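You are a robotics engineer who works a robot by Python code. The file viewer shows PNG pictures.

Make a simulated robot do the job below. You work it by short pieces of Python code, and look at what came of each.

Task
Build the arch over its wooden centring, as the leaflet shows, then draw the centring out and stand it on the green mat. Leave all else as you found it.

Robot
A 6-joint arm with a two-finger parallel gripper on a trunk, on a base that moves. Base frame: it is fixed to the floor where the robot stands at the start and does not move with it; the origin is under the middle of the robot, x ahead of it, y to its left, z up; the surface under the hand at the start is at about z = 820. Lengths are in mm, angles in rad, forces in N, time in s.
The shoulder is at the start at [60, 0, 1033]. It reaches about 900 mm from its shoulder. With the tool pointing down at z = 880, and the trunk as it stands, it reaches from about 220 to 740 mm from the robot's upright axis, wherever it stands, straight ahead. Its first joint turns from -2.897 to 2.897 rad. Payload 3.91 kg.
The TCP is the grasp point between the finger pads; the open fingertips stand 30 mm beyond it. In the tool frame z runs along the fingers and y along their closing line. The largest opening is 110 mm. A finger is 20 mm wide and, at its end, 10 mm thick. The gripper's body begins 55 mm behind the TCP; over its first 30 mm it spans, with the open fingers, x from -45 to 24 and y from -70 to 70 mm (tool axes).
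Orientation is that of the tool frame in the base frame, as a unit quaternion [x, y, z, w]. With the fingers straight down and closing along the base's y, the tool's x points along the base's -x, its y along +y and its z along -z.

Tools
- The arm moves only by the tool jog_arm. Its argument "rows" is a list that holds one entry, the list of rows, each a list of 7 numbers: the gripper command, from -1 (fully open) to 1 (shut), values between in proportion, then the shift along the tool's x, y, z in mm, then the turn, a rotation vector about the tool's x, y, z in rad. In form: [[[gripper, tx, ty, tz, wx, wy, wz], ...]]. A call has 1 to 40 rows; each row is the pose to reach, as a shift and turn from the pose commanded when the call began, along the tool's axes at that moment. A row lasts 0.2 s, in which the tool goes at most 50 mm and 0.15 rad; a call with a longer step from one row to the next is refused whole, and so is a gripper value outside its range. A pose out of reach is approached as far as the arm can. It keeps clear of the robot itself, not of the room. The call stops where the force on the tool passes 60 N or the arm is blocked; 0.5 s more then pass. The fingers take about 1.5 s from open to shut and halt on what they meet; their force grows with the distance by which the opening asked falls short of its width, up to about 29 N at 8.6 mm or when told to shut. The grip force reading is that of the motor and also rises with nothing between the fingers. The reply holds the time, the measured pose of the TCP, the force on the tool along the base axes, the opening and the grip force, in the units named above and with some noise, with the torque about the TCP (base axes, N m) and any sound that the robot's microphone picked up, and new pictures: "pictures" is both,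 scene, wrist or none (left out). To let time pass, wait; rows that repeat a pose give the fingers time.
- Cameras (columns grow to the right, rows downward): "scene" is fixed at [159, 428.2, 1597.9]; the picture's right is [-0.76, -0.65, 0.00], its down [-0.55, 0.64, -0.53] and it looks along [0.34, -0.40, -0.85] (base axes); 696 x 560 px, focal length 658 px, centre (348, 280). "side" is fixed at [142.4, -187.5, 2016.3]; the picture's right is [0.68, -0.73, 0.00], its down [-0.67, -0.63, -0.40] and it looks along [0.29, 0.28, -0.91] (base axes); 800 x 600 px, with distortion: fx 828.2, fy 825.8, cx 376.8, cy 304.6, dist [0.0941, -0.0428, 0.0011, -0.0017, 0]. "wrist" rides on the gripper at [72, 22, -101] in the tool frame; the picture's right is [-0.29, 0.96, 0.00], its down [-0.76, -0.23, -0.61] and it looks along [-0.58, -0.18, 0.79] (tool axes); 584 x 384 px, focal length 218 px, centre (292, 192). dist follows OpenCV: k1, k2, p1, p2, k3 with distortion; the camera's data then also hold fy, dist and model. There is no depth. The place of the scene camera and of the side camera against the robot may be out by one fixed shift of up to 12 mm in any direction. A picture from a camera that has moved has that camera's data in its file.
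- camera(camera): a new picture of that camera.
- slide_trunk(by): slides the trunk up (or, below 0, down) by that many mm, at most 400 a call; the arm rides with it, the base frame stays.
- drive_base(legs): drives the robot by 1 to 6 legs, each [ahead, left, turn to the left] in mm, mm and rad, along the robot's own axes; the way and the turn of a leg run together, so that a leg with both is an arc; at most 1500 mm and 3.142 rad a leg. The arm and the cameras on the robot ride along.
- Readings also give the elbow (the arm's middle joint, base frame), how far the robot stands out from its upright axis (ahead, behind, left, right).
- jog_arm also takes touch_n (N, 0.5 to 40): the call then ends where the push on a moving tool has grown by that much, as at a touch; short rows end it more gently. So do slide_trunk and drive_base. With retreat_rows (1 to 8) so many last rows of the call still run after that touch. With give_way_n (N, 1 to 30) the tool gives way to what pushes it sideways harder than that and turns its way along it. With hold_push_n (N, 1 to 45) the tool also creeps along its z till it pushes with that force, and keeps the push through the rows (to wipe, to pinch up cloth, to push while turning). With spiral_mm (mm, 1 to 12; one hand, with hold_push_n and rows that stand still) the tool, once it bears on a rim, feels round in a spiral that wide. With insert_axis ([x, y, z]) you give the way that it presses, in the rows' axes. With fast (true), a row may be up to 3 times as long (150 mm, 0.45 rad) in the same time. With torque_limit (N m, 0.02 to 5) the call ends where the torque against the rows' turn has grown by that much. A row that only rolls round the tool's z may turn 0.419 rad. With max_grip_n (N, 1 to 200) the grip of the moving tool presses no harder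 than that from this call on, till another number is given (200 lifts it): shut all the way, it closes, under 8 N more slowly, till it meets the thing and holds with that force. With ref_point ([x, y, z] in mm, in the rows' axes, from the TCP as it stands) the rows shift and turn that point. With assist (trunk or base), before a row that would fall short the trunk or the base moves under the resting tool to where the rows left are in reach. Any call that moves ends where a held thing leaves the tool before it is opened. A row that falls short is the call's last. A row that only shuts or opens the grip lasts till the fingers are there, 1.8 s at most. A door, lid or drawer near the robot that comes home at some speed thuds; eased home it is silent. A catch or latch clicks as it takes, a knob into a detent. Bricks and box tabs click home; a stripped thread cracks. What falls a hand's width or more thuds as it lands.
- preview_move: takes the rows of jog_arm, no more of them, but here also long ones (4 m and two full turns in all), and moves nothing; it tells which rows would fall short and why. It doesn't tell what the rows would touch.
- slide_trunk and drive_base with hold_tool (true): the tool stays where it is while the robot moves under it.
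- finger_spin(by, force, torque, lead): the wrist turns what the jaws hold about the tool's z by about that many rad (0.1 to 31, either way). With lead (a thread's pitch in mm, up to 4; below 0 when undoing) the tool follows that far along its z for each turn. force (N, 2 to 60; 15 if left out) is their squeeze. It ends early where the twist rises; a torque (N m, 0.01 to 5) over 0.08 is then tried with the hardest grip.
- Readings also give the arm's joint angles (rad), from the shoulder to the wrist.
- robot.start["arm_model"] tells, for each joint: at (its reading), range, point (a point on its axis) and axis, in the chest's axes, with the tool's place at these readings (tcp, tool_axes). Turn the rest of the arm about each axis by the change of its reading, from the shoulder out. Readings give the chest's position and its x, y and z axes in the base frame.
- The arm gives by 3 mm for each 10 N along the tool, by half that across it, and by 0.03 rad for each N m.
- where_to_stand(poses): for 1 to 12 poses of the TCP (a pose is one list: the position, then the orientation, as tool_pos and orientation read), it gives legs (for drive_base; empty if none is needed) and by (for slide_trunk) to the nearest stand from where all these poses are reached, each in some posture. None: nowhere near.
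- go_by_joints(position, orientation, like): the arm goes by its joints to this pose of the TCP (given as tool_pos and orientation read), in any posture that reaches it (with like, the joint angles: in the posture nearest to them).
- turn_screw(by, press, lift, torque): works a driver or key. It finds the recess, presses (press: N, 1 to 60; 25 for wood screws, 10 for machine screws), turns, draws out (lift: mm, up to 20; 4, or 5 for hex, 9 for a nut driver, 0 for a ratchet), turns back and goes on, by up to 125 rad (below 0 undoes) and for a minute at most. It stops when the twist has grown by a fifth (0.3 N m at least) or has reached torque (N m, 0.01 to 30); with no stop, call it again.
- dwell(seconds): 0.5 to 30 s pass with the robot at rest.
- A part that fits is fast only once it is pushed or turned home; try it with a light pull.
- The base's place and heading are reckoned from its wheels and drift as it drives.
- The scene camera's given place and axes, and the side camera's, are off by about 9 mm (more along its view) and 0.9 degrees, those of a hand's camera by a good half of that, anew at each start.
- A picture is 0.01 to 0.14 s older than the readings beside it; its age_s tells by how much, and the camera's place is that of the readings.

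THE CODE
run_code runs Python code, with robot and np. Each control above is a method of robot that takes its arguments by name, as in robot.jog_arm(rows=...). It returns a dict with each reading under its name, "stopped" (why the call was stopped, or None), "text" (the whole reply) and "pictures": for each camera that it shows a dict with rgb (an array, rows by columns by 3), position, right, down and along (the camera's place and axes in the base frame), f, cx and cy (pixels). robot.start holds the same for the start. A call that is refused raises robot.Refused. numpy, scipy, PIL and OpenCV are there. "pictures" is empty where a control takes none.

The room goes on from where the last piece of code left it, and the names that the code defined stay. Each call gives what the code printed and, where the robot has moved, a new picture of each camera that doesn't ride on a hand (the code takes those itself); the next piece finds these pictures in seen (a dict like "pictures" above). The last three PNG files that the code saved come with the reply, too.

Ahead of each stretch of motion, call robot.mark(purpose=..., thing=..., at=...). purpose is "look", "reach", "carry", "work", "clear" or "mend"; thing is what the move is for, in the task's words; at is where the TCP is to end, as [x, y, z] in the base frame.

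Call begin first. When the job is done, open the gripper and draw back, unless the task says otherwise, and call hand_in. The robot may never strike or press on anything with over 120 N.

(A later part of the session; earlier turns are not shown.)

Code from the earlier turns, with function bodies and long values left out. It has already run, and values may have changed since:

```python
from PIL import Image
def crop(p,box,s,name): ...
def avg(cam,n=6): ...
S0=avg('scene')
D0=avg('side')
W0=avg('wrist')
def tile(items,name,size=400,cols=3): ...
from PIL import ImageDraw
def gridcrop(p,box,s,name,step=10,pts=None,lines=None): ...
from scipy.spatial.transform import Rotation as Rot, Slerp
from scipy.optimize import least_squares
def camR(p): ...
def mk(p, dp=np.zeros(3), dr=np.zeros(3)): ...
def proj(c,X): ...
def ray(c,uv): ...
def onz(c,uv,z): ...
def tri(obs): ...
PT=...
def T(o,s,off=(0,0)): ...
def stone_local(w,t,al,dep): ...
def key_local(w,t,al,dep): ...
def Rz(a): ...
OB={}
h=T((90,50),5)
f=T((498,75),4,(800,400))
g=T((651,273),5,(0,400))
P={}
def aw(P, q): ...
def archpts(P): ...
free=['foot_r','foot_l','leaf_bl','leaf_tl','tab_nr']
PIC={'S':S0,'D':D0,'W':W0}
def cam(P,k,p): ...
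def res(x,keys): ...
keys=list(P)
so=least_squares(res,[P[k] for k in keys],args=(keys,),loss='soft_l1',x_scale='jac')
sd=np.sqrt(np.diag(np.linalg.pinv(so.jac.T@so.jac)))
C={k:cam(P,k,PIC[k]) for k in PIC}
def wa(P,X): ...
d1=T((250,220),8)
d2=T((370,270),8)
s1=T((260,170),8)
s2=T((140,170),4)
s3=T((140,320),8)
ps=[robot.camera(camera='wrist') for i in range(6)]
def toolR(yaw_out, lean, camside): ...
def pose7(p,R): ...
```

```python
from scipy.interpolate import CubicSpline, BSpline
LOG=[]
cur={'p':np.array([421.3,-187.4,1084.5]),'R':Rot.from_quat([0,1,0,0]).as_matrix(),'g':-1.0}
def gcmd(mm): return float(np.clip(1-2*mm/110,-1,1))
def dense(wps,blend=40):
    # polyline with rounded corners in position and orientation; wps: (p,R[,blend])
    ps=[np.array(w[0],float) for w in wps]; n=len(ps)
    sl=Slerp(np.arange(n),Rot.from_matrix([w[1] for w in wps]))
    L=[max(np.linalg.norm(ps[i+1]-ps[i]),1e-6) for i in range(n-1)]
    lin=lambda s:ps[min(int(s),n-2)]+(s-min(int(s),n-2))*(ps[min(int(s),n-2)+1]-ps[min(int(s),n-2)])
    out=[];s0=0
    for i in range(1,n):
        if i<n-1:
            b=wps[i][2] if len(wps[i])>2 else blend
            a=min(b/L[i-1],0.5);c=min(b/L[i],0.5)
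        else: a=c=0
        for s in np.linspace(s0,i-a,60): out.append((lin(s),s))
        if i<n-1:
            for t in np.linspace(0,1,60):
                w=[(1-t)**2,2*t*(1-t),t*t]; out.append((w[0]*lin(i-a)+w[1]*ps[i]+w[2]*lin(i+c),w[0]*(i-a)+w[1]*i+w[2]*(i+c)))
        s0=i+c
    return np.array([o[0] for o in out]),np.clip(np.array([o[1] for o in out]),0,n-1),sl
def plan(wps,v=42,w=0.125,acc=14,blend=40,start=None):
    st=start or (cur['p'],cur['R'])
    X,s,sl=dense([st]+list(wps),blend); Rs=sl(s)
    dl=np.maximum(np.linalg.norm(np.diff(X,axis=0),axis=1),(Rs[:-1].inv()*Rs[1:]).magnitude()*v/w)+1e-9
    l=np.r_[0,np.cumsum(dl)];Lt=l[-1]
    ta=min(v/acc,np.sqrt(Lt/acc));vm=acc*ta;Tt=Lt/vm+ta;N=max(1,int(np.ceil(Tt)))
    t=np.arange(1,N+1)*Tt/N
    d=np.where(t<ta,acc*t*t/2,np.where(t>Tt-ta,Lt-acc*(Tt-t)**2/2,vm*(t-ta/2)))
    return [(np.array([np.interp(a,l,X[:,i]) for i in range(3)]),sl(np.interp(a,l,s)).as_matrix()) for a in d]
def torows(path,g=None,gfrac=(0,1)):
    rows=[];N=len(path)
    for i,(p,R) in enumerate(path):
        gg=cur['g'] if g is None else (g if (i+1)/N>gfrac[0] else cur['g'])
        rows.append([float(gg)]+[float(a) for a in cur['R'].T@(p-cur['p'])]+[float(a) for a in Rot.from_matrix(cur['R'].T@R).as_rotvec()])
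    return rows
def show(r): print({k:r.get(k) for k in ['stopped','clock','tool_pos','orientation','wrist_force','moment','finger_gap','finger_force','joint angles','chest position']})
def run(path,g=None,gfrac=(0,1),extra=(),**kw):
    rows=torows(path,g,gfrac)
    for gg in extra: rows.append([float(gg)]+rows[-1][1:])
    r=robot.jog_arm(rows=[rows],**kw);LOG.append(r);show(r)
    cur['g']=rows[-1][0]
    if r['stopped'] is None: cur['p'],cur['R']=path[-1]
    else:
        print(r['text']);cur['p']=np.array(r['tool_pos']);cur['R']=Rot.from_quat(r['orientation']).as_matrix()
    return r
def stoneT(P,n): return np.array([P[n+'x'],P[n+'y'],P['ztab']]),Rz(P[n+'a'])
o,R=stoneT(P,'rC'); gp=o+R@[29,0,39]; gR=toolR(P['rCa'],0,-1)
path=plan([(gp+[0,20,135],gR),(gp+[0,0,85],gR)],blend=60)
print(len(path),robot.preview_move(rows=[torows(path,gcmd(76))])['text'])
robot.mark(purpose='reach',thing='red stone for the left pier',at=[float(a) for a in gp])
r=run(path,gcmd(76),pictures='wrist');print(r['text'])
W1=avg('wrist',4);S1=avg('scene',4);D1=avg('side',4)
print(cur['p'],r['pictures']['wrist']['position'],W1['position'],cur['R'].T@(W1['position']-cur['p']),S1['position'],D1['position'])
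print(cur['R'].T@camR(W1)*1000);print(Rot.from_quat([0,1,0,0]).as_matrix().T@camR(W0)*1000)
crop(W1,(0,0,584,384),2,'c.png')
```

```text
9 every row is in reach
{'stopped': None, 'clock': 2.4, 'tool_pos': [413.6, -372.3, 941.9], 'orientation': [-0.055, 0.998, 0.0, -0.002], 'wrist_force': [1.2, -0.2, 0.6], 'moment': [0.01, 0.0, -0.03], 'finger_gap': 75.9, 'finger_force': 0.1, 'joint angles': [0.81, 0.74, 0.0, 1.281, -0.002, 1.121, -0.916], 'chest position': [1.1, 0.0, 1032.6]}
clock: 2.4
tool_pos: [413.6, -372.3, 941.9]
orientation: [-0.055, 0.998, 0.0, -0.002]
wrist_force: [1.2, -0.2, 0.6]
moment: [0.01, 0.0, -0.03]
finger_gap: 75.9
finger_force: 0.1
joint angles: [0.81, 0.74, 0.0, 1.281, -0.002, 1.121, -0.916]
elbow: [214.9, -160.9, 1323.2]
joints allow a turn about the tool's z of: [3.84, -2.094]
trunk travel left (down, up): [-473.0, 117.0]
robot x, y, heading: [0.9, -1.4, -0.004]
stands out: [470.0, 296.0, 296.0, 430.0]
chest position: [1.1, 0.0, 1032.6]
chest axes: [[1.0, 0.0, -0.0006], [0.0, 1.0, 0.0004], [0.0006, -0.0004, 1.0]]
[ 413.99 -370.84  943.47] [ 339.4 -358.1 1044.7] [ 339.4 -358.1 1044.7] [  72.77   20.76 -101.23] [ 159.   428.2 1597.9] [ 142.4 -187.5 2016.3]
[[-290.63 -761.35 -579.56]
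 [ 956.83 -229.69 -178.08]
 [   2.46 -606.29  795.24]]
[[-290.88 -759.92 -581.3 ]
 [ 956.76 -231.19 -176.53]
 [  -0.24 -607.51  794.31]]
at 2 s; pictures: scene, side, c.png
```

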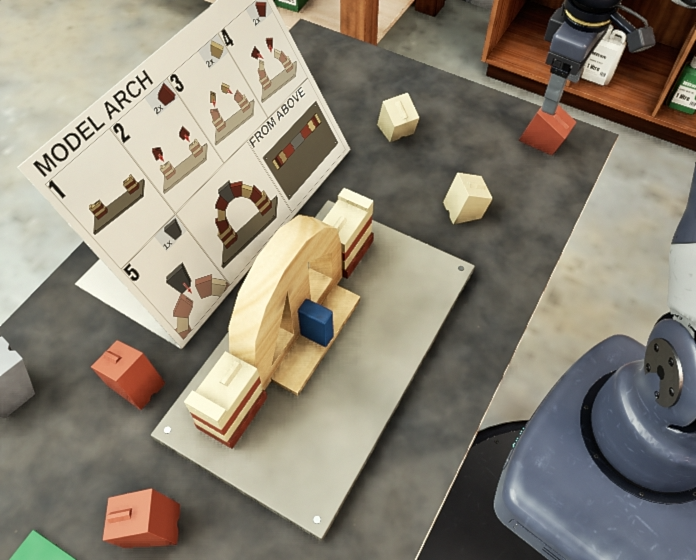

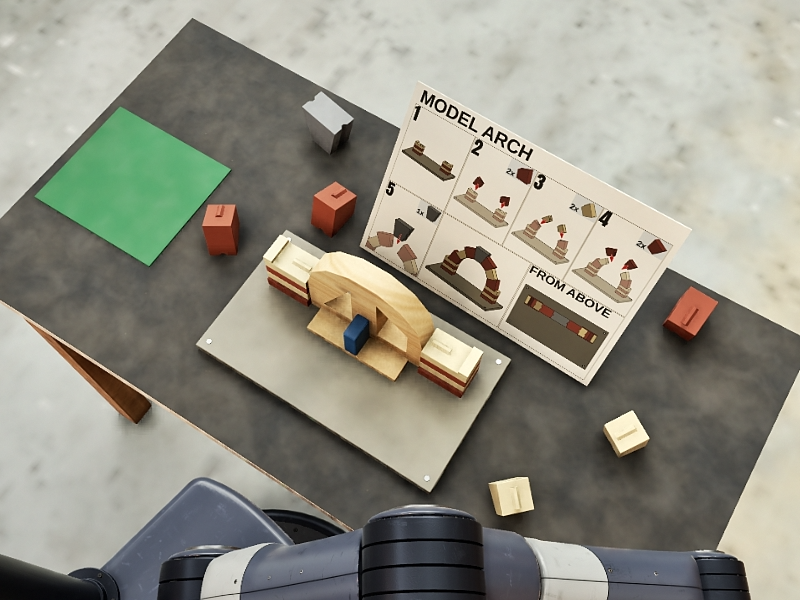

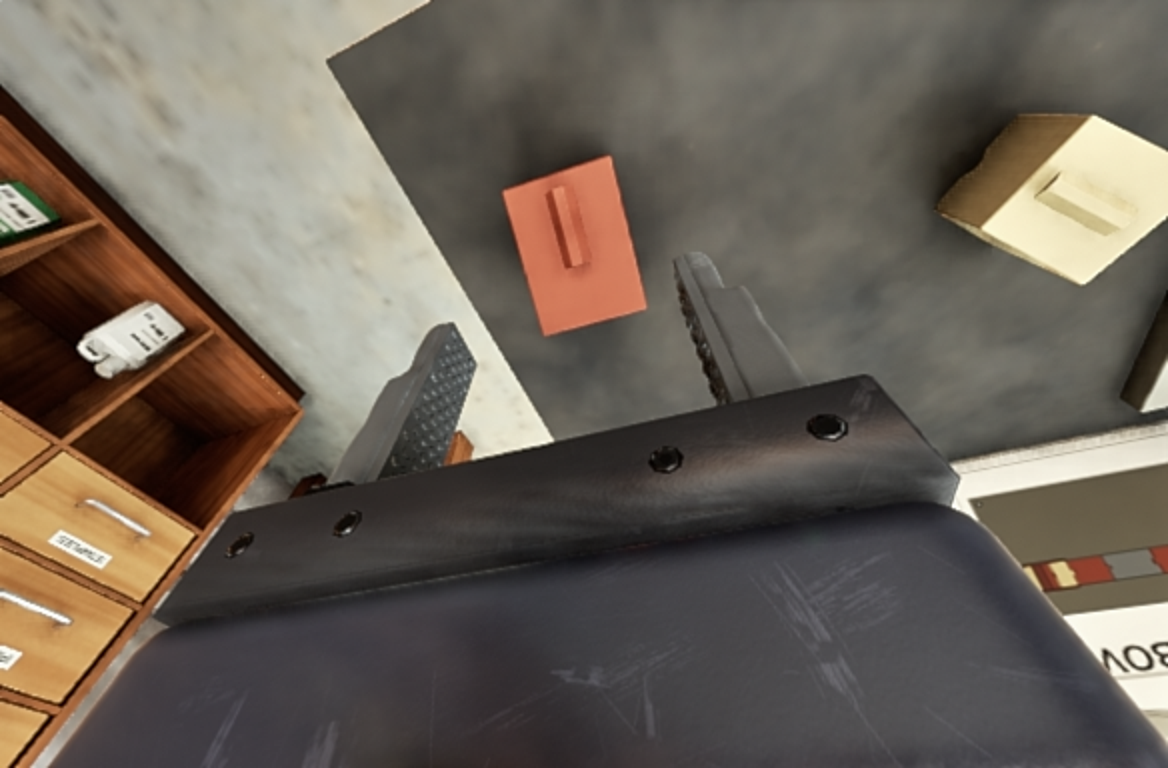

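```python
from scipy.ndimage import map_coordinates, gaussian_filter
from scipy.spatial import ConvexHull
AL=np.pi/7
AM=robot.start['arm_model']
def mount():
    ms=[];Ms=[]
    for r in [robot.start]+LOG:
        if 'wrist' in r['pictures']:
            R=Rot.from_quat(r['orientation']).as_matrix();w=r['pictures']['wrist'];ms.append(R.T@(w['position']-np.array(r['tool_pos'])));Ms.append(R.T@camR(w))
    return np.array(ms),Rot.from_matrix(Ms)
ms,Ms=mount();print(ms,(Ms*Ms.mean().inv()).as_rotvec()*1000)
m0=np.array([72.,22.,-101.3]);M0=Ms.mean().as_matrix()
def toolof(w): R=camR(w)@M0.T; return np.array(w['position'])-R@m0,R
def prism(poly,d0,d1):  # poly in (a,z); depth along local y
    n=len(poly);V=np.array([[a,d,z] for d in (d0,d1) for a,z in poly],float)
    return V
def pedges(n): return [(i,(i+1)%n) for i in range(n)]+[(n+i,n+(i+1)%n) for i in range(n)]+[(i,n+i) for i in range(n)]
def box(x0,x1,y0,y1,z0,z1): return prism([(x0,z0),(x1,z0),(x1,z1),(x0,z1)],y0,y1)
E4=pedges(4);TOP=[(2,3),(6,7),(2,6),(3,7)]
def rib(Q):
    V=box(Q['rb0'],Q['rb1'],-1,1,0,Q['rbh']);V[:,1]*=np.where(V[:,2]>0,Q['rbt'],Q['rbw'])/2;return V
def Ry(a): return np.array([[np.cos(a),0,-np.sin(a)],[0,1,0],[np.sin(a),0,np.cos(a)]])  # raises +x toward +z
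def stoneV(Q,n):
    t=Q['t'+n[0]];R=Q['R'];d=Q['sd']/2
    if n=='K':
        w=R*np.sin(AL/2);W=(R+t)*np.sin(AL/2);h=t*np.cos(AL/2)
        return prism([(-w,0),(w,0),(W,h),(-W,h)],-d,d),None
    V=prism([(0,0),(t,0),((R+t)*np.cos(AL)-R,(R+t)*np.sin(AL)),(R*np.cos(AL)-R,R*np.sin(AL))],-d,d)
    return V,(rib(Q)+[R,0,0])@Ry(AL).T-[R,0,0]
def archT(Q,side=1): return np.array([Q['ax'],Q['ay'],Q['zt']]),Rz(Q['ayaw']+side*np.pi/2)
def seatT(Q,side,k):
    o,R=archT(Q,side)
    if k==3: return o+[0,0,Q['R']*np.cos(AL/2)],R
    R=R@Ry(k*AL);return o+R@[Q['R'],0,0],R
def d6(Q,k,o,R,c=np.array([25,0,28.])):
    dR=Rot.from_rotvec([Q[k+str(i)] for i in (3,4,5)]).as_matrix()
    return o+R@(np.array([Q[k+str(i)] for i in range(3)])+c-dR@c),R@dR
HELD={};SEAT={}
def stonepose(Q,n,st,v):
    if st=='table': return stoneT(Q,n)
    c=np.array([0,0,38.]) if n=='K' else np.array([25,0,28.])
    if st[0]=='h':
        o,R=d6(Q,st,*HELD[st],c);p,Rt=vtool(Q,v);return p+Rt@o,Rt@R
    return d6(Q,st,*seatT(Q,*SEAT[n]),c)
def stand(Q,s):
    if s==0: return np.eye(3),np.zeros(3)
    return Rz(Q[f'st{s}a']),np.array([Q[f'st{s}x'],Q[f'st{s}y'],0])
def vtool(Q,v):
    Rs,ts=stand(Q,v['stand']);p,R=d6(Q,v['id'],*toolof(v['W']),np.zeros(3));return Rs@p+ts,Rs@R
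def vcam(Q,v,k):
    c=cam(Q,k,v[k])
    if k=='W':
        p0,R0=toolof(v['W']);p,R=vtool(Q,v);c['c']=p+R@R0.T@(c['c']-p0);c['R']=R@R0.T@c['R']
    else:
        Rs,ts=stand(Q,v['stand']);c['c']=Rs@c['c']+ts;c['R']=Rs@c['R']
    return c
def solids(Q,v):
    S={};o,R=archT(Q,1);w=lambda V:V@R.T+o   # local x = u (left), y = -v
    zp=Q['zp']-Q['zt'];zb=Q['ztab']-Q['zt']
    S['plate']=(w(box(-Q['plu'],Q['plu'],-Q['plvf'],-Q['plvn'],zb,zp)),TOP)
    S['table']=(w(box(Q['tu0'],Q['tu1'],-Q['tv1'],-Q['tv0'],zb-5,zb)@Rz(Q['tyaw']).T),TOP)
    L=np.array([[u,-vv-e,z] for u in (Q['lu0'],Q['lu1']) for vv,z,e in ((Q['lv0'],Q['lz0'],1),(Q['lv1'],Q['lz1'],1),(Q['lv1'],Q['lz1'],0),(Q['lv0'],Q['lz0'],0))])
    S['leaf']=(w(L@Rz(Q['lyaw']).T),TOP)
    if v.get('cent',True):
        Rc=Q['Rc'];cw=lambda V:w(V@Rz(Q['cyaw']).T+[Q['cu'],-Q['cv'],0])
        S['cent']=(cw(prism([(Rc,zp)]+[(Rc*np.cos(i*AL),Rc*np.sin(i*AL)+Q['cz']) for i in range(8)]+[(-Rc,zp)],-Q['cd']/2,Q['cd']/2)),[(i,i+1) for i in list(range(1,8))+list(range(11,18))])
        S['foot']=(cw(box(-Q['fu'],Q['fu'],Q['cd']/2,Q['fv'],zp,zp+Q['fh'])),[(6,7),(2,6),(3,7)])
        S['handle']=(cw(box(-10.5,10.5,Q['cd']/2,Q['fv']+.5,zp,-4)),[])
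    for sd_ in (1,-1):
        o2,R2=archT(Q,sd_);d=Q['pd']/2
        S[f'pier{sd_}']=(box(Q['Ri'],Q['lo'],-d,d,-18,0)@R2.T+o2,[(3,7),(0,3),(4,7),(1,2),(5,6)])
        S[f'ptop{sd_}']=(box(Q['Ri'],Q['li'],-d,d,-18,0)@R2.T+o2,[(2,3),(6,7)])
        S[f'plow{sd_}']=(box(Q['Ri'],Q['lo']+3,-d-3,d+3,zp,-19)@R2.T+o2,[])
        S[f'lip{sd_}']=(box(Q['li'],Q['lo'],-d,d,0,Q['lh'])@R2.T+o2,TOP)
        S[f'prib{sd_}']=(rib(Q)@R2.T+o2+R2@[Q['R'],0,0],[])
    for n,st in v['st'].items():
        if st is None: continue
        o2,R2=stonepose(Q,n,st,v);V,Vr=stoneV(Q,n);S[n]=(V@R2.T+o2,E4)
        if Vr is not None: S[n+'rib']=(Vr@R2.T+o2,[])
    return S
def handboxes(gap):
    g=gap/2
    return [box(-11.5,11.5,g-1,g+12,0,31.5),box(-11.5,11.5,-g-12,-g+1,0,31.5),box(-12,12,g-1,g+18,-56,12),box(-12,12,-g-18,-g+1,-56,12),box(-26,26,-59,59,-105,-54),box(-45,30,-36,36,-205,-100)]
def occluders(Q,v,k):
    p,R=vtool(Q,v);B=handboxes(v['gap'])
    if k!='W': B=B+[box(25,100,-5,45,-140,-88)]
    O=[b@R.T+p for b in B]
    if k!='W':
        Rs,ts=stand(Q,v['stand']);el=Rs@np.array(v['r']['elbow'])+ts;sh=Rs@(np.array(v['r']['chest position'])+60*np.array(v['r']['chest axes'][0]))+ts;wr=p-205*R[:,2]
        sp=Rot.random(60,random_state=1).apply([1,0,0])
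        O+=[np.r_[el+78*sp,wr+55*sp],np.r_[el+78*sp,sh+90*sp]]
    return O
def hidden(c,X,hulls):
    h=np.zeros(len(X),bool);D=X-c
    for eq in hulls:
        a=D@eq[:,:3].T;b=-(eq[:,:3]@c+eq[:,3]+0.15)
        with np.errstate(all='ignore'): t=b/a
        t0=np.where(a<0,t,0).max(1);t1=np.where(a>0,t,1).min(1)
        h|=np.maximum(t0,0)<np.minimum(t1,1)
    return h
def measure(Q,v,k,rng=3.0,only=None):
    c=vcam(Q,v,k);S=solids(Q,v);H={n:ConvexHull(V).equations for n,(V,E) in S.items()};HO=[ConvexHull(V).equations for V in occluders(Q,v,k)]
    if 'f'+k not in v: v['f'+k]=gaussian_filter(v[k]['rgb'].astype(float),(0.6,0.6,0))
    im=v['f'+k];out=[];ss=np.arange(-rng-1.5,rng+1.51,0.25)
    for n,(V,E) in S.items():
        if only and n not in only: continue
        for i,j in E:
            ts=np.linspace(0,1,400);X=V[i]+np.outer(ts,V[j]-V[i]);q=(X-c['c'])@c['R']
            ok=(q[:,2]>20)&(np.hypot(q[:,0],q[:,1])<q[:,2]*(1.7 if k=='W' else 0.75))
            if ok.sum()<3: continue
            ts=ts[ok];uv=proj(c,X[ok]);l=np.r_[0,np.cumsum(np.linalg.norm(np.diff(uv,axis=0),axis=1))]
            if l[-1]<8: continue
            a=np.linspace(3,l[-1]-3,int(np.clip(l[-1]/3,2,24)));ts=np.interp(a,l,ts)
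            if n in v['st'] and j-i==4 and (i<2 or n=='K'): ts=ts[np.abs(ts-.5)>0.2]
            if len(ts)==0: continue
            X=V[i]+np.outer(ts,V[j]-V[i]);uv=proj(c,X);d=proj(c,X+(V[j]-V[i])*1e-4)-uv;d/=np.linalg.norm(d,axis=1)[:,None];nn=d[:,::-1]*[1,-1]
            ok=(uv>rng+2).all(1)&(uv<np.array(im.shape[1::-1])-rng-2).all(1)&~hidden(c['c'],X,list(H.values())+HO)
            oth=[h for m,h in H.items() if m not in (n,'table','plate') and m[:4] not in ('pier','ptop')]+HO
            off=(nn@c['R'][:,:2].T)*(((X-c['c'])@c['R'][:,2])/c['f'])[:,None]*2;Xn=c['c']+(X-c['c'])*(1-10/np.linalg.norm(X-c['c'],axis=1))[:,None]
            ok&=~hidden(c['c'],Xn+off,oth)&~hidden(c['c'],Xn-off,oth)
            if not ok.any(): continue
            ts,uv,nn,d=ts[ok],uv[ok],nn[ok],d[ok]
            pr=0
            for e in (-1,0,1):
                G=uv[:,None]+ss[None,:,None]*nn[:,None]+e*d[:,None]-0.5
                pr=pr+np.stack([map_coordinates(im[...,ch],[G[...,1],G[...,0]],order=1,mode='nearest') for ch in range(3)],-1)/3
            gr=np.linalg.norm(pr[:,4:]-pr[:,:-4],axis=2);s2=ss[2:-2];rec=[]
            for m in range(len(ts)):
                g=gr[m];pk=np.where((g[1:-1]>=g[:-2])&(g[1:-1]>g[2:])&(g[1:-1]>7))[0]+1;pk=pk[(pk>=2)&(pk<len(g)-2)]
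                if len(pk)==0: continue
                b=pk[np.argmax(g[pk]**0.5*np.exp(-(s2[pk]/rng)**2))];den=g[b-2]-2*g[b]+g[b+2]
                s=s2[b]+(0.25*(g[b-2]-g[b+2])/den if den<0 else 0)
                l0=pr[m,max(b+2-6,0)].mean();l1=pr[m,min(b+2+6,len(ss)-1)].mean()
                rec.append([ts[m],*(uv[m]+s*nn[m]),*nn[m],(l0-l1)/(l0+l1+1)])
            if rec: out.append((n,i,j,np.array(rec)))
    return out
def vres(Q,v):
    S=solids(Q,v);r=[]
    for k,ob in v['ob'].items():
        if not ob: continue
        X=np.concatenate([S[n][0][i]+np.outer(a[:,0],S[n][0][j]-S[n][0][i]) for n,i,j,a in ob]);A=np.concatenate([o[3] for o in ob])
        r.append((((proj(vcam(Q,v,k),X)-A[:,1:3])*A[:,3:5]).sum(1)+Q['bias'+k]*A[:,5])/0.4)
    return np.concatenate(r) if r else np.zeros(0)
Q={};PR={}
def addp(k,val,sd,mean=None): Q[k]=float(val);PR[k]=(float(val if mean is None else mean),sd)
for k,sp,sr in (('S',8,0.01),('D',8,0.01),('W',3,0.006)):
    for i in range(6): addp(f'{k}{i}',P[f'{k}{i}'],sp if i<3 else sr,0)
    addp('bias'+k,0,0.5)
for k in ['ax','ay','zt','Ri','li','lo','lh','pd','ztab','zp','plu','plvf','plvn']: addp(k,P[k],10)
addp('ayaw',P['ayaw'],0.1)
for n in OB:
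    addp(n+'x',P[n+'x'],20);addp(n+'y',P[n+'y'],20);addp(n+'a',P[n+'a'],0.2)
for k,val,sd_ in [('R',100,3),('tr',60,3),('tc',45,3),('tK',77,3),('sd',45,3),('rb0',4,1),('rb1',32,1),('rbh',4,1),('rbt',5,1),('rbw',10,1),('Rc',98.5,3),('cz',0,2),('cd',36,3),('cu',0,2),('cv',0,3),('cyaw',0,0.02),('fu',79.5,3),('fv',58,3),('fh',10,3),('tyaw',0,0.05),('lyaw',-0.042,0.05)]: addp(k,val,sd_)
a=wa(P,[323.8,-462.5,820]);b=wa(P,[707.2,818.8,820]);addp('tu0',a[1],20);addp('tv0',a[0],20);addp('tu1',b[1],20);addp('tv1',b[0],20)
for k,val in dict(lu0=-318.5,lu1=99.5,lv0=108.5,lv1=260,lz0=-91.5,lz1=167).items(): addp(k,val,10)
STATE={n:'table' for n in OB};VIEWS=[];STAND=0
def addview(r,W,S,D,use='SDW',**kw):
    v=dict(id=f'v{len(VIEWS)}_',r=r,W=W,S=S,D=D,gap=r['finger_gap'],st=dict(STATE),stand=STAND,use=use,**kw)
    for i in range(6): addp(v['id']+str(i),0,0.3 if i<3 else 0.001)
    VIEWS.append(v);return v
class Spy(dict):
    def __getitem__(s,k): s.used.add(k);return dict.__getitem__(s,k)
SD={}
def fit(views,keys=None,rngs=(3,2,1.5),its=3,only=None,extra=None):
    for rng in rngs:
        dep=[]
        for v in views:
            v['ob']={k:measure(Q,v,k,rng*(1.5 if k=='W' else 1),only) for k in v['use']}
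        fs=[(lambda Q,v=v:vres(Q,v)) for v in views]+([extra] if extra else [])
        for f in fs: s=Spy(Q);s.used=set();f(s);dep.append(s.used)
        ks=[k for k in Q if any(k in d for d in dep) and (keys is None or keys(k))];ix={k:i for i,k in enumerate(ks)};sc=np.array([PR[k][1] for k in ks])
        for it in range(its):
            Hh=np.eye(len(ks));g=np.array([(Q[k]-PR[k][0])/PR[k][1] for k in ks])
            if it==0: Js=[]
            for m,(f,d) in enumerate(zip(fs,dep)):
                r0=f(Q);kk=[k for k in ks if k in d]
                if it==0:
                    J=np.zeros((len(r0),len(kk)))
                    for c,k in enumerate(kk):
                        Q2=dict(Q);Q2[k]+=PR[k][1]*1e-4;J[:,c]=(f(Q2)-r0)/1e-4
                    Js.append(J)
                J=Js[m];w=(0.4 if m<len(views) else 1)/(1+r0**2);ii=[ix[k] for k in kk]
                Hh[np.ix_(ii,ii)]+=J.T@(J*w[:,None]);g[ii]+=J.T@(w*r0)
            dx=-np.linalg.solve(Hh,g)*sc
            for k,d in zip(ks,dx): Q[k]+=d
    SD.update(zip(ks,np.sqrt(np.diag(np.linalg.inv(Hh)))*sc))
    print('fit',[(v['id'],len(vres(Q,v)),round(float(np.median(np.abs(vres(Q,v)))*0.4),2)) for v in views]);return ks
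def pq(ks): print('; '.join(f'{k} {Q[k]:.{4 if PR[k][1]<0.25 else 2}f}±{SD.get(k,0):.{4 if PR[k][1]<0.25 else 2}f}' for k in ks))
def overlay(v,k,box_=None,s=2,name=None):
    h,w=v[k]['rgb'].shape[:2];box_=box_ or (0,0,w,h);im=gridcrop(v[k],box_,s,None,step=0);d=ImageDraw.Draw(im);S=solids(Q,v);c=vcam(Q,v,k)
    H=[ConvexHull(V).equations for V,E in S.values()]+[ConvexHull(V).equations for V in occluders(Q,v,k)]
    for n,(V,E) in S.items():
        for i,j in (E4 if 'rib' in n else E):
            X=V[i]+np.outer(np.linspace(0,1,int(np.linalg.norm(V[j]-V[i])/1.5)+2),V[j]-V[i]);X=X[((X-c['c'])@c['R'][:,2]>20)]
            if len(X)==0: continue
            X=X[~hidden(c['c'],X,H)]
            if len(X)==0: continue
            for x,y in (proj(c,X)-box_[:2])*s: d.rectangle([x-.5,y-.5,x+.5,y+.5],fill=(0,140,255))
    if name: im.save(name)
    return im
import time;t0=time.time()
addview(robot.start,W0,S0,D0);addview(r,W1,S1,D1)
ks=fit(VIEWS,rngs=(4,3,2,1.5));pq(ks);print(time.time()-t0)
overlay(VIEWS[1],'W',name='a.png');overlay(VIEWS[1],'S',name='b.png');overlay(VIEWS[1],'D',(180,70,760,540),2.4,name='c.png')
```

```text
[[  72.8    22.1  -101.71]
 [  72.6    22.29 -102.51]] [[-0.17 -0.13 -0.57]
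 [ 0.17  0.13  0.57]]
fit [('v0_', 1992, 0.08), ('v1_', 1974, 0.09)]
S0 -2.27±2.99; S1 -1.21±2.50; S2 -0.53±2.86; S3 0.0122±0.0005; S4 0.0080±0.0014; S5 0.0070±0.0020; biasS 0.56±0.08; D0 -0.70±2.67; D1 8.34±2.52; D2 -10.89±3.09; D3 0.0031±0.0007; D4 -0.0020±0.0013; D5 0.0050±0.0022; biasD 0.07±0.06; W0 -0.30±2.33; W1 1.20±2.38; W2 1.10±2.36; W3 -0.0027±0.0014; W4 -0.0055±0.0017; W5 0.0020±0.0021; biasW 0.53±0.10; ax 485.77±2.39; ay 151.70±2.34; zt 911.23±2.51; Ri 100.91±0.25; li 161.28±0.36; lo 176.79±0.39; lh 8.40±0.27; pd 44.90±0.15; ztab 815.91±2.54; zp 830.62±2.55; plu 210.38±0.46; plvf 69.61±0.26; plvn -170.27±0.40; ayaw 0.1787±0.0024; rAx 618.95±2.57; rAy 339.90±2.45; rAa -3.0485±0.0038; rBx 462.14±2.76; rBy 460.00±2.63; rBa -2.3902±0.0035; Kx 700.53±2.72; Ky 449.53±2.55; Ka 1.5319±0.0051; cAx 593.59±2.21; cAy -230.55±2.19; cAa -0.4134±0.0064; cBx 418.50±2.26; cBy -186.74±2.28; cBa 0.9594±0.0037; rCx 386.58±2.31; rCy -376.89±2.33; rCa 0.1013±0.0038; rDx 803.51±2.23; rDy -198.22±2.18; rDa 0.1119±0.0059; R 98.52±0.41; tr 59.85±0.16; tc 44.81±0.16; tK 77.28±0.35; sd 44.74±0.11; rb0 4.00±1.00; rb1 32.00±1.00; rbh 4.00±1.00; rbt 5.00±1.00; rbw 10.00±1.00; Rc 99.36±0.29; cz 0.59±0.44; cd 35.76±0.13; cu 0.11±0.11; cv -0.06±0.16; cyaw 0.0011±0.0010; fu 80.07±0.21; fv 58.41±0.23; fh 10.64±0.34; tyaw 0.0004±0.0004; lyaw -0.0388±0.0007; tu0 -580.70±1.21; tv0 -269.95±0.61; tu1 621.04±1.40; tv1 349.35±0.81; lu0 -322.32±0.70; lu1 100.28±0.27; lv0 109.51±0.36; lv1 261.98±0.64; lz0 -90.85±0.55; lz1 170.42±0.62; v0_0 0.16±0.28; v0_1 -0.15±0.28; v0_2 -0.06±0.27; v0_3 0.0004±0.0009; v0_4 0.0001±0.0009; v0_5 -0.0004±0.0008; v1_0 -0.18±0.29; v1_1 0.15±0.28; v1_2 0.06±0.27; v1_3 -0.0003±0.0009; v1_4 -0.0001±0.0009; v1_5 0.0006±0.0008
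7.270708084106445
at 2 s; pictures: a.png, b.png, c.png
```

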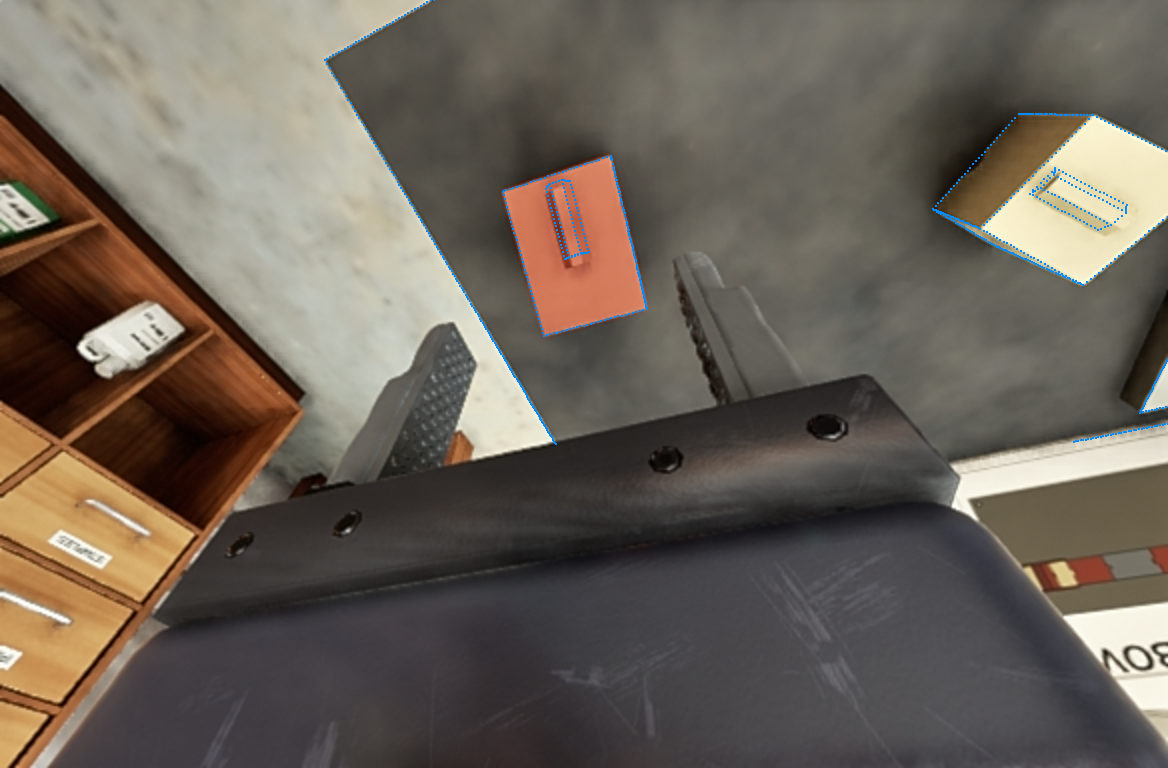

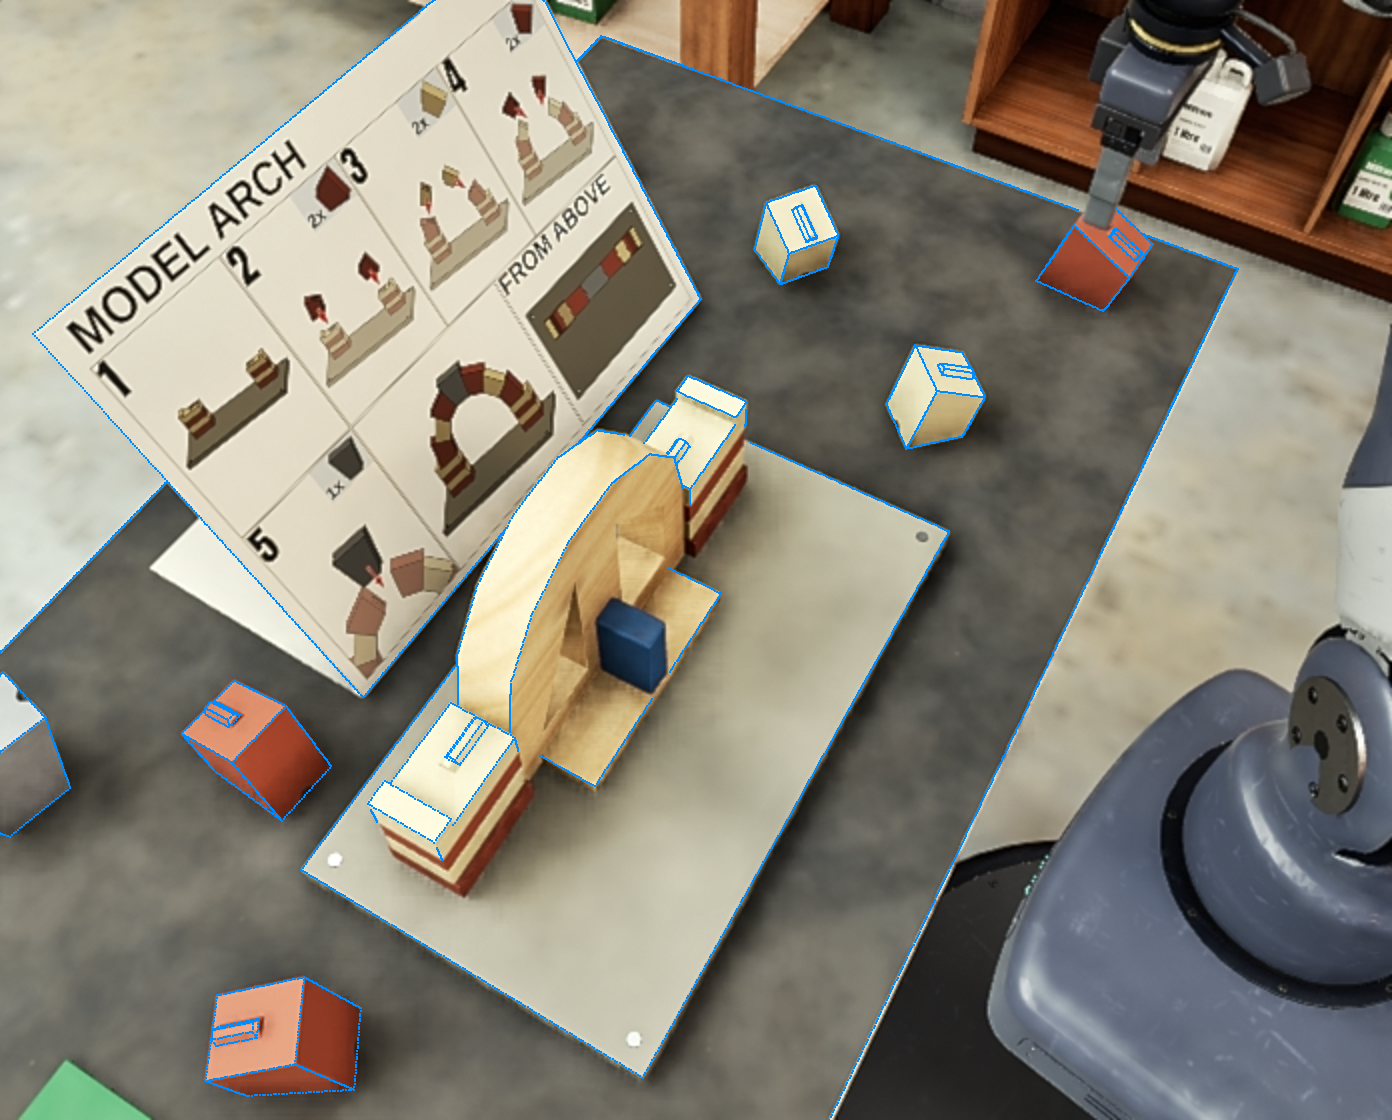

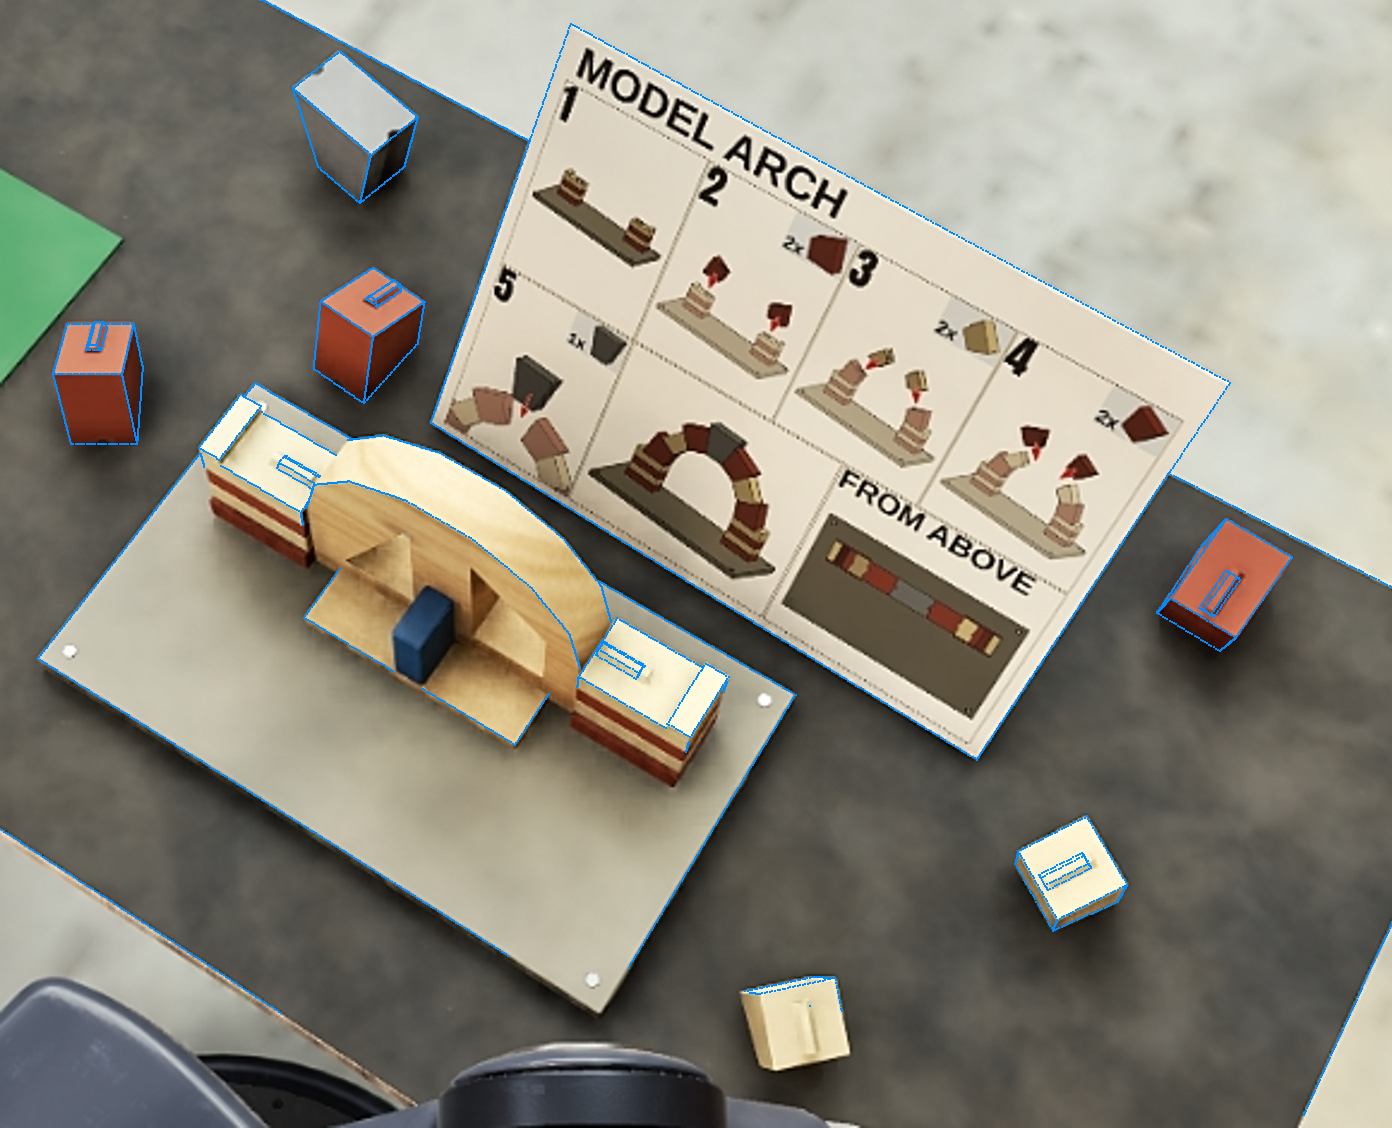

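```python
Q['rb0'],Q['rb1']=6,36;PR['rb0']=(6,1);PR['rb1']=(36,1)
def fingerov(v,k,s=8,h=40):
    p,R=vtool(Q,v);c=vcam(Q,v,k);g=v['gap']/2;ims=[]
    for sg in (1,-1):
        V=box(-10,10,sg*g,sg*(g+10),0,30)@R.T+p;uv=proj(c,V);m=uv.mean(0).astype(int)
        ims.append(gridcrop(v[k],(m[0]-h,m[1]-h,m[0]+h,m[1]+h),s,None,lines=[(uv[i],uv[j]) for i,j in E4]))
    return ims
def mosaic(ims,name,cols=2):
    w=max(i.width for i in ims);h=max(i.height for i in ims);o=Image.new('RGB',(w*cols,h*((len(ims)+cols-1)//cols)))
    for i,im in enumerate(ims): o.paste(im,((i%cols)*w,(i//cols)*h))
    o.save(name)
mosaic(fingerov(VIEWS[0],'W')+fingerov(VIEWS[1],'W'),'a.png')
mosaic(fingerov(VIEWS[0],'S',12,25)+fingerov(VIEWS[1],'S',12,25),'b.png')
```

```text
at 2 s; pictures: a.png, b.png
```

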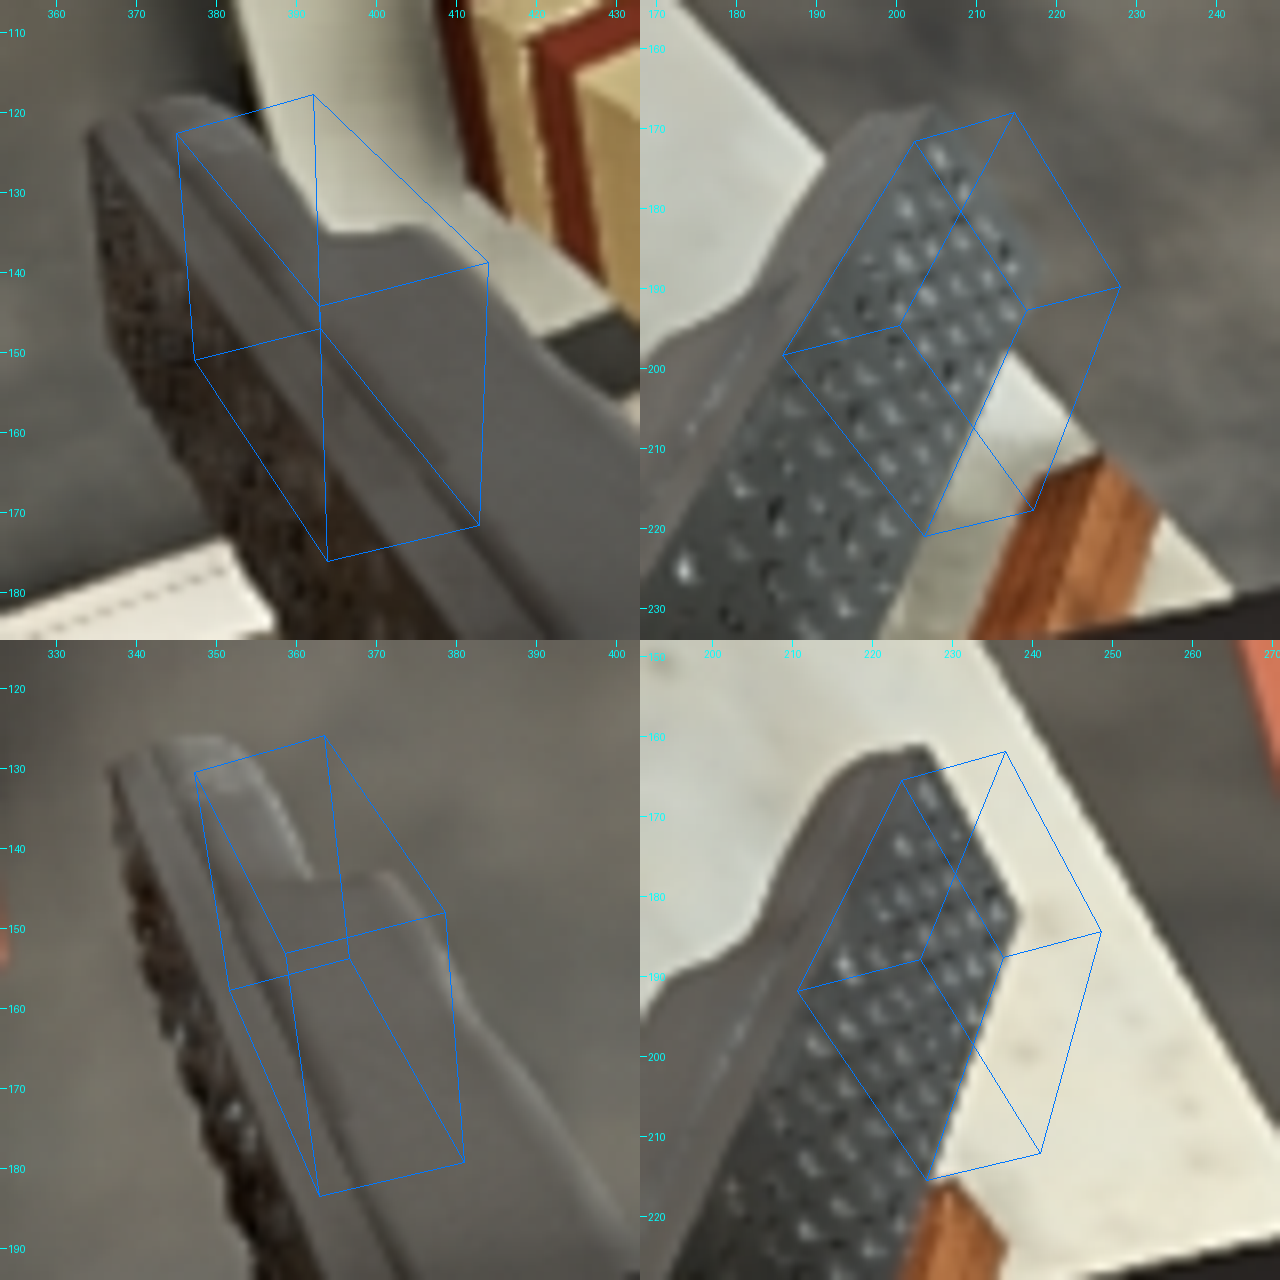

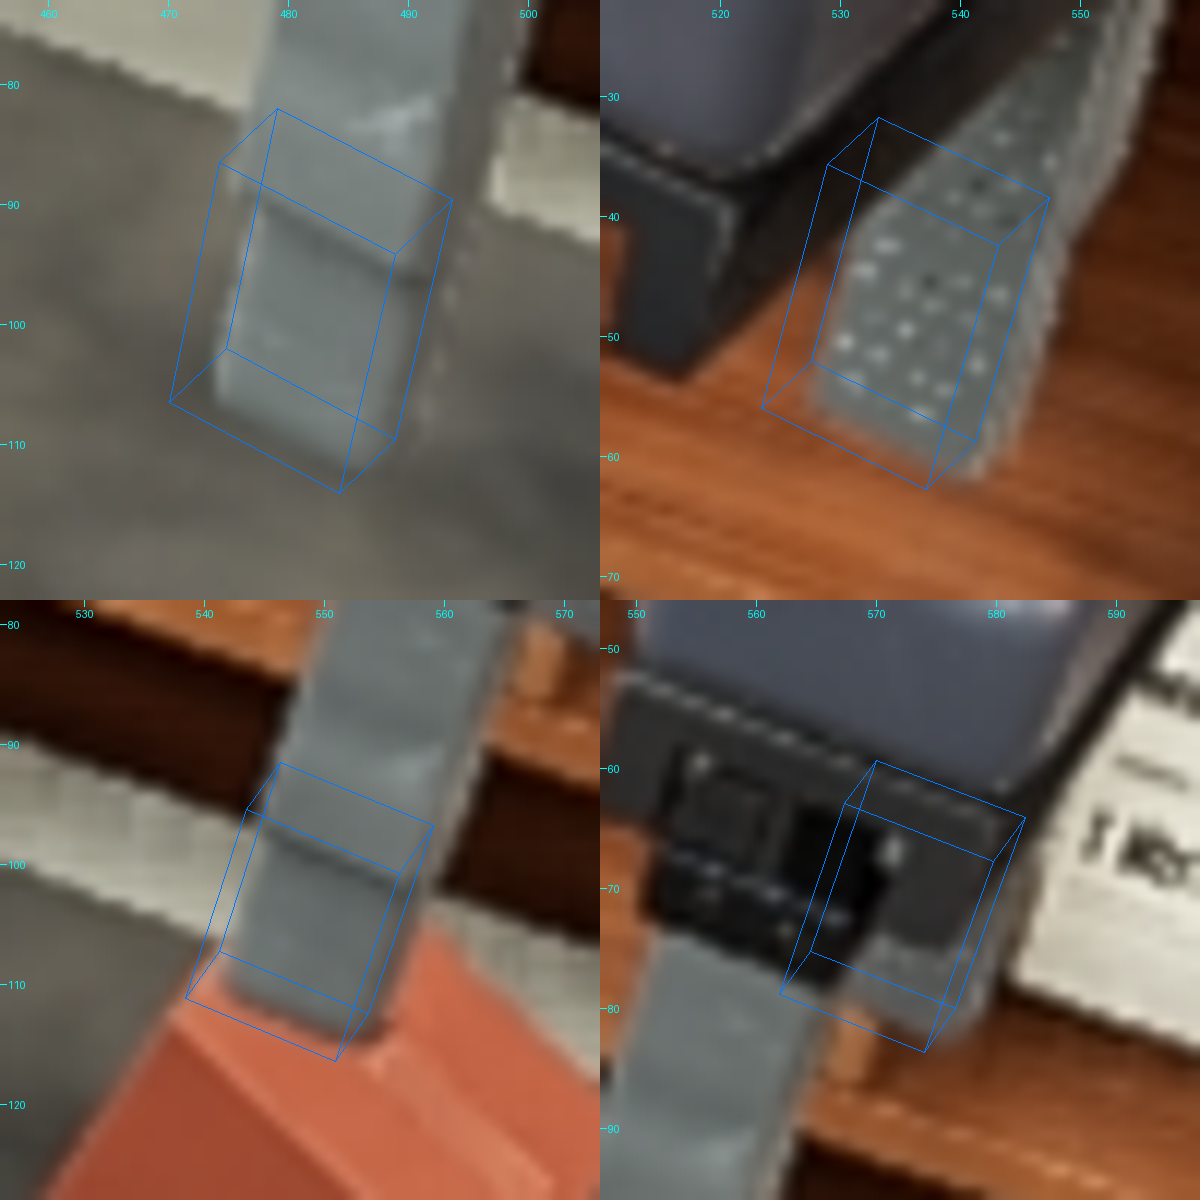

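```python
FT=[(0,'W',10,1,(363.6,121.5)),(0,'W',-10,1,(366.3,149)),(0,'W',10,-1,(204.5,166.8)),(0,'W',-10,-1,(218,187.5)),(1,'W',10,1,(336.3,129.3)),(1,'W',10,-1,(226.3,160.7)),(1,'W',-10,-1,(238.5,182.3)),(0,'S',-10,-1,(527.5,55.8)),(0,'S',10,-1,(541,62.3))]
def extra(Q):
    r=[]
    for i,k,x,sg,uv in FT:
        v=VIEWS[i];p,R=vtool(Q,v);r+=list((proj(vcam(Q,v,k),p+R@[x,sg*v['gap']/2,30])[0]-uv)/1.0)
    return np.array(r)
for i in range(3): PR[f'W{i}']=(0,5)
ks=fit(VIEWS,rngs=(2,2,1.5),its=6,extra=extra);pq(ks);print(extra(Q))
print('cam in tool',m0+M0@[Q['W0'],Q['W1'],Q['W2']],toolof(W1)[0],cur['p'])
```

```text
fit [('v0_', 1999, 0.09), ('v1_', 1995, 0.09)]
S0 -8.92±1.74; S1 0.47±0.97; S2 -1.97±1.77; S3 0.0121±0.0005; S4 0.0088±0.0012; S5 0.0082±0.0018; biasS 0.57±0.08; D0 -3.60±1.18; D1 2.40±1.19; D2 -7.84±1.95; D3 0.0032±0.0007; D4 -0.0016±0.0012; D5 0.0063±0.0020; biasD 0.07±0.06; W0 6.88±0.36; W1 2.43±0.37; W2 0.87±0.72; W3 -0.0024±0.0014; W4 -0.0064±0.0016; W5 0.0030±0.0019; biasW 0.52±0.10; ax 488.57±1.10; ay 157.64±0.93; zt 912.41±0.85; Ri 100.78±0.24; li 161.06±0.34; lo 176.56±0.37; lh 8.37±0.25; pd 44.84±0.14; ztab 817.23±0.89; zp 831.91±0.91; plu 210.10±0.43; plvf 69.52±0.25; plvn -170.04±0.38; ayaw 0.1773±0.0021; rAx 621.83±1.54; rAy 345.41±1.34; rAa -3.0500±0.0036; rBx 465.39±1.70; rBy 465.57±1.50; rBa -2.3915±0.0034; Kx 703.45±1.81; Ky 454.79±1.60; Ka 1.5305±0.0050; cAx 595.68±0.69; cAy -224.22±0.56; cAa -0.4147±0.0064; cBx 420.90±0.55; cBy -180.22±0.44; cBa 0.9584±0.0035; rCx 388.76±0.50; rCy -370.06±0.44; rCa 0.1000±0.0037; rDx 805.36±1.05; rDy -192.23±0.92; rDa 0.1105±0.0058; R 98.38±0.40; tr 59.77±0.16; tc 44.75±0.15; tK 77.18±0.34; sd 44.68±0.11; rb0 6.00±1.00; rb1 36.00±1.00; rbh 4.00±1.00; rbt 5.00±1.00; rbw 10.00±1.00; Rc 99.24±0.29; cz 0.56±0.43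; cd 35.71±0.12; cu 0.11±0.11; cv -0.05±0.16; cyaw 0.0012±0.0010; fu 79.96±0.20; fv 58.34±0.22; fh 10.62±0.34; tyaw 0.0005±0.0004; lyaw -0.0389±0.0007; tu0 -579.87±1.14; tv0 -269.61±0.57; tu1 620.28±1.33; tv1 348.87±0.77; lu0 -321.87±0.67; lu1 100.17±0.26; lv0 109.44±0.35; lv1 261.58±0.61; lz0 -90.90±0.53; lz1 170.25±0.60; v0_0 0.32±0.28; v0_1 -0.15±0.28; v0_2 0.04±0.26; v0_3 0.0005±0.0009; v0_4 0.0004±0.0009; v0_5 -0.0003±0.0008; v1_0 -0.32±0.28; v1_1 0.10±0.28; v1_2 -0.04±0.26; v1_3 -0.0004±0.0009; v1_4 -0.0004±0.0009; v1_5 0.0006±0.0008
[-0.28 -0.68  0.24  0.35  0.43 -0.25  0.93  0.84 -0.46 -0.54  0.24 -0.39  0.76  0.67  0.17 -0.8   0.42 -0.62]
cam in tool [  67.65   27.86 -102.08] [ 412.96 -372.14  943.1 ] [ 413.99 -370.84  943.47]
at 2 s; pictures: none, as the robot has not moved
```

```python
def look(r,n=3,**kw):
    W=avg('wrist',n);v=addview(r,W,avg('scene',n),avg('side',n),**kw);p,R=toolof(W)
    print('tool',p,'err to aim',p-cur['p'],Rot.from_matrix(R@cur['R'].T).as_rotvec()*1000)
    return v
def sync(v): cur['p'],cur['R']=vtool(Q,v)
def hold(n,v):
    p,R=vtool(Q,v);o,Rs=stoneT(Q,n);k='h'+n+'_';HELD[k]=(R.T@(o-p),R.T@Rs)
    for i in range(6): addp(k+str(i),0,2 if i<3 else 0.03)
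    STATE[n]=k;v['st'][n]=k
def inhand(n):
    k=STATE[n];return d6(Q,k,*HELD[k],np.array([0,0,38.]) if n=='K' else np.array([25,0,28.]))
sync(VIEWS[1])
o,R=stoneT(Q,'rC'); gp=o+R@[28,0,39]; gR=toolR(Q['rCa'],0,-1)
robot.mark(purpose='reach',thing='red stone for the left pier',at=[float(a) for a in gp])
r=run(plan([(gp+[0,0,55],gR),(gp,gR)],v=28,acc=12),extra=[1],pictures='wrist')
v=look(r);hold('rC',v)
ks=fit([v],keys=lambda k:k.startswith('hrC') or k.startswith(v['id']));pq(ks);print(inhand('rC'))
overlay(v,'W',name='a.png')
```

```text
{'stopped': None, 'clock': 5.2, 'tool_pos': [417.3, -367.0, 856.6], 'orientation': [-0.049, 0.999, 0.001, 0.003], 'wrist_force': [0.0, -0.3, 1.8], 'moment': [0.0, -0.07, 0.0], 'finger_gap': 44.8, 'finger_force': 28.2, 'joint angles': [0.801, 0.878, 0.0, 1.34, 0.007, 0.92, -0.904], 'chest position': [0.9, -0.5, 1032.1]}
tool [ 418.19 -366.47  857.21] err to aim [1.57 0.79 0.99] [ 4.03 -3.68 -1.11]
fit [('v2_', 1821, 0.09)]
v2_0 0.26±0.17; v2_1 0.19±0.16; v2_2 0.04±0.19; v2_3 -0.0001±0.0009; v2_4 0.0003±0.0010; v2_5 -0.0007±0.0008; hrC_0 0.73±0.14; hrC_1 0.68±0.17; hrC_2 0.17±0.30; hrC_3 -0.0031±0.0056; hrC_4 -0.0362±0.0062; hrC_5 0.0212±0.0047
(array([28.04, -0.73, 40.59]), array([[-1.  ,  0.02,  0.03],
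       [ 0.02,  1.  ,  0.01],
       [-0.03,  0.01, -1.  ]]))
at 5 s; pictures: scene, side, a.png
```

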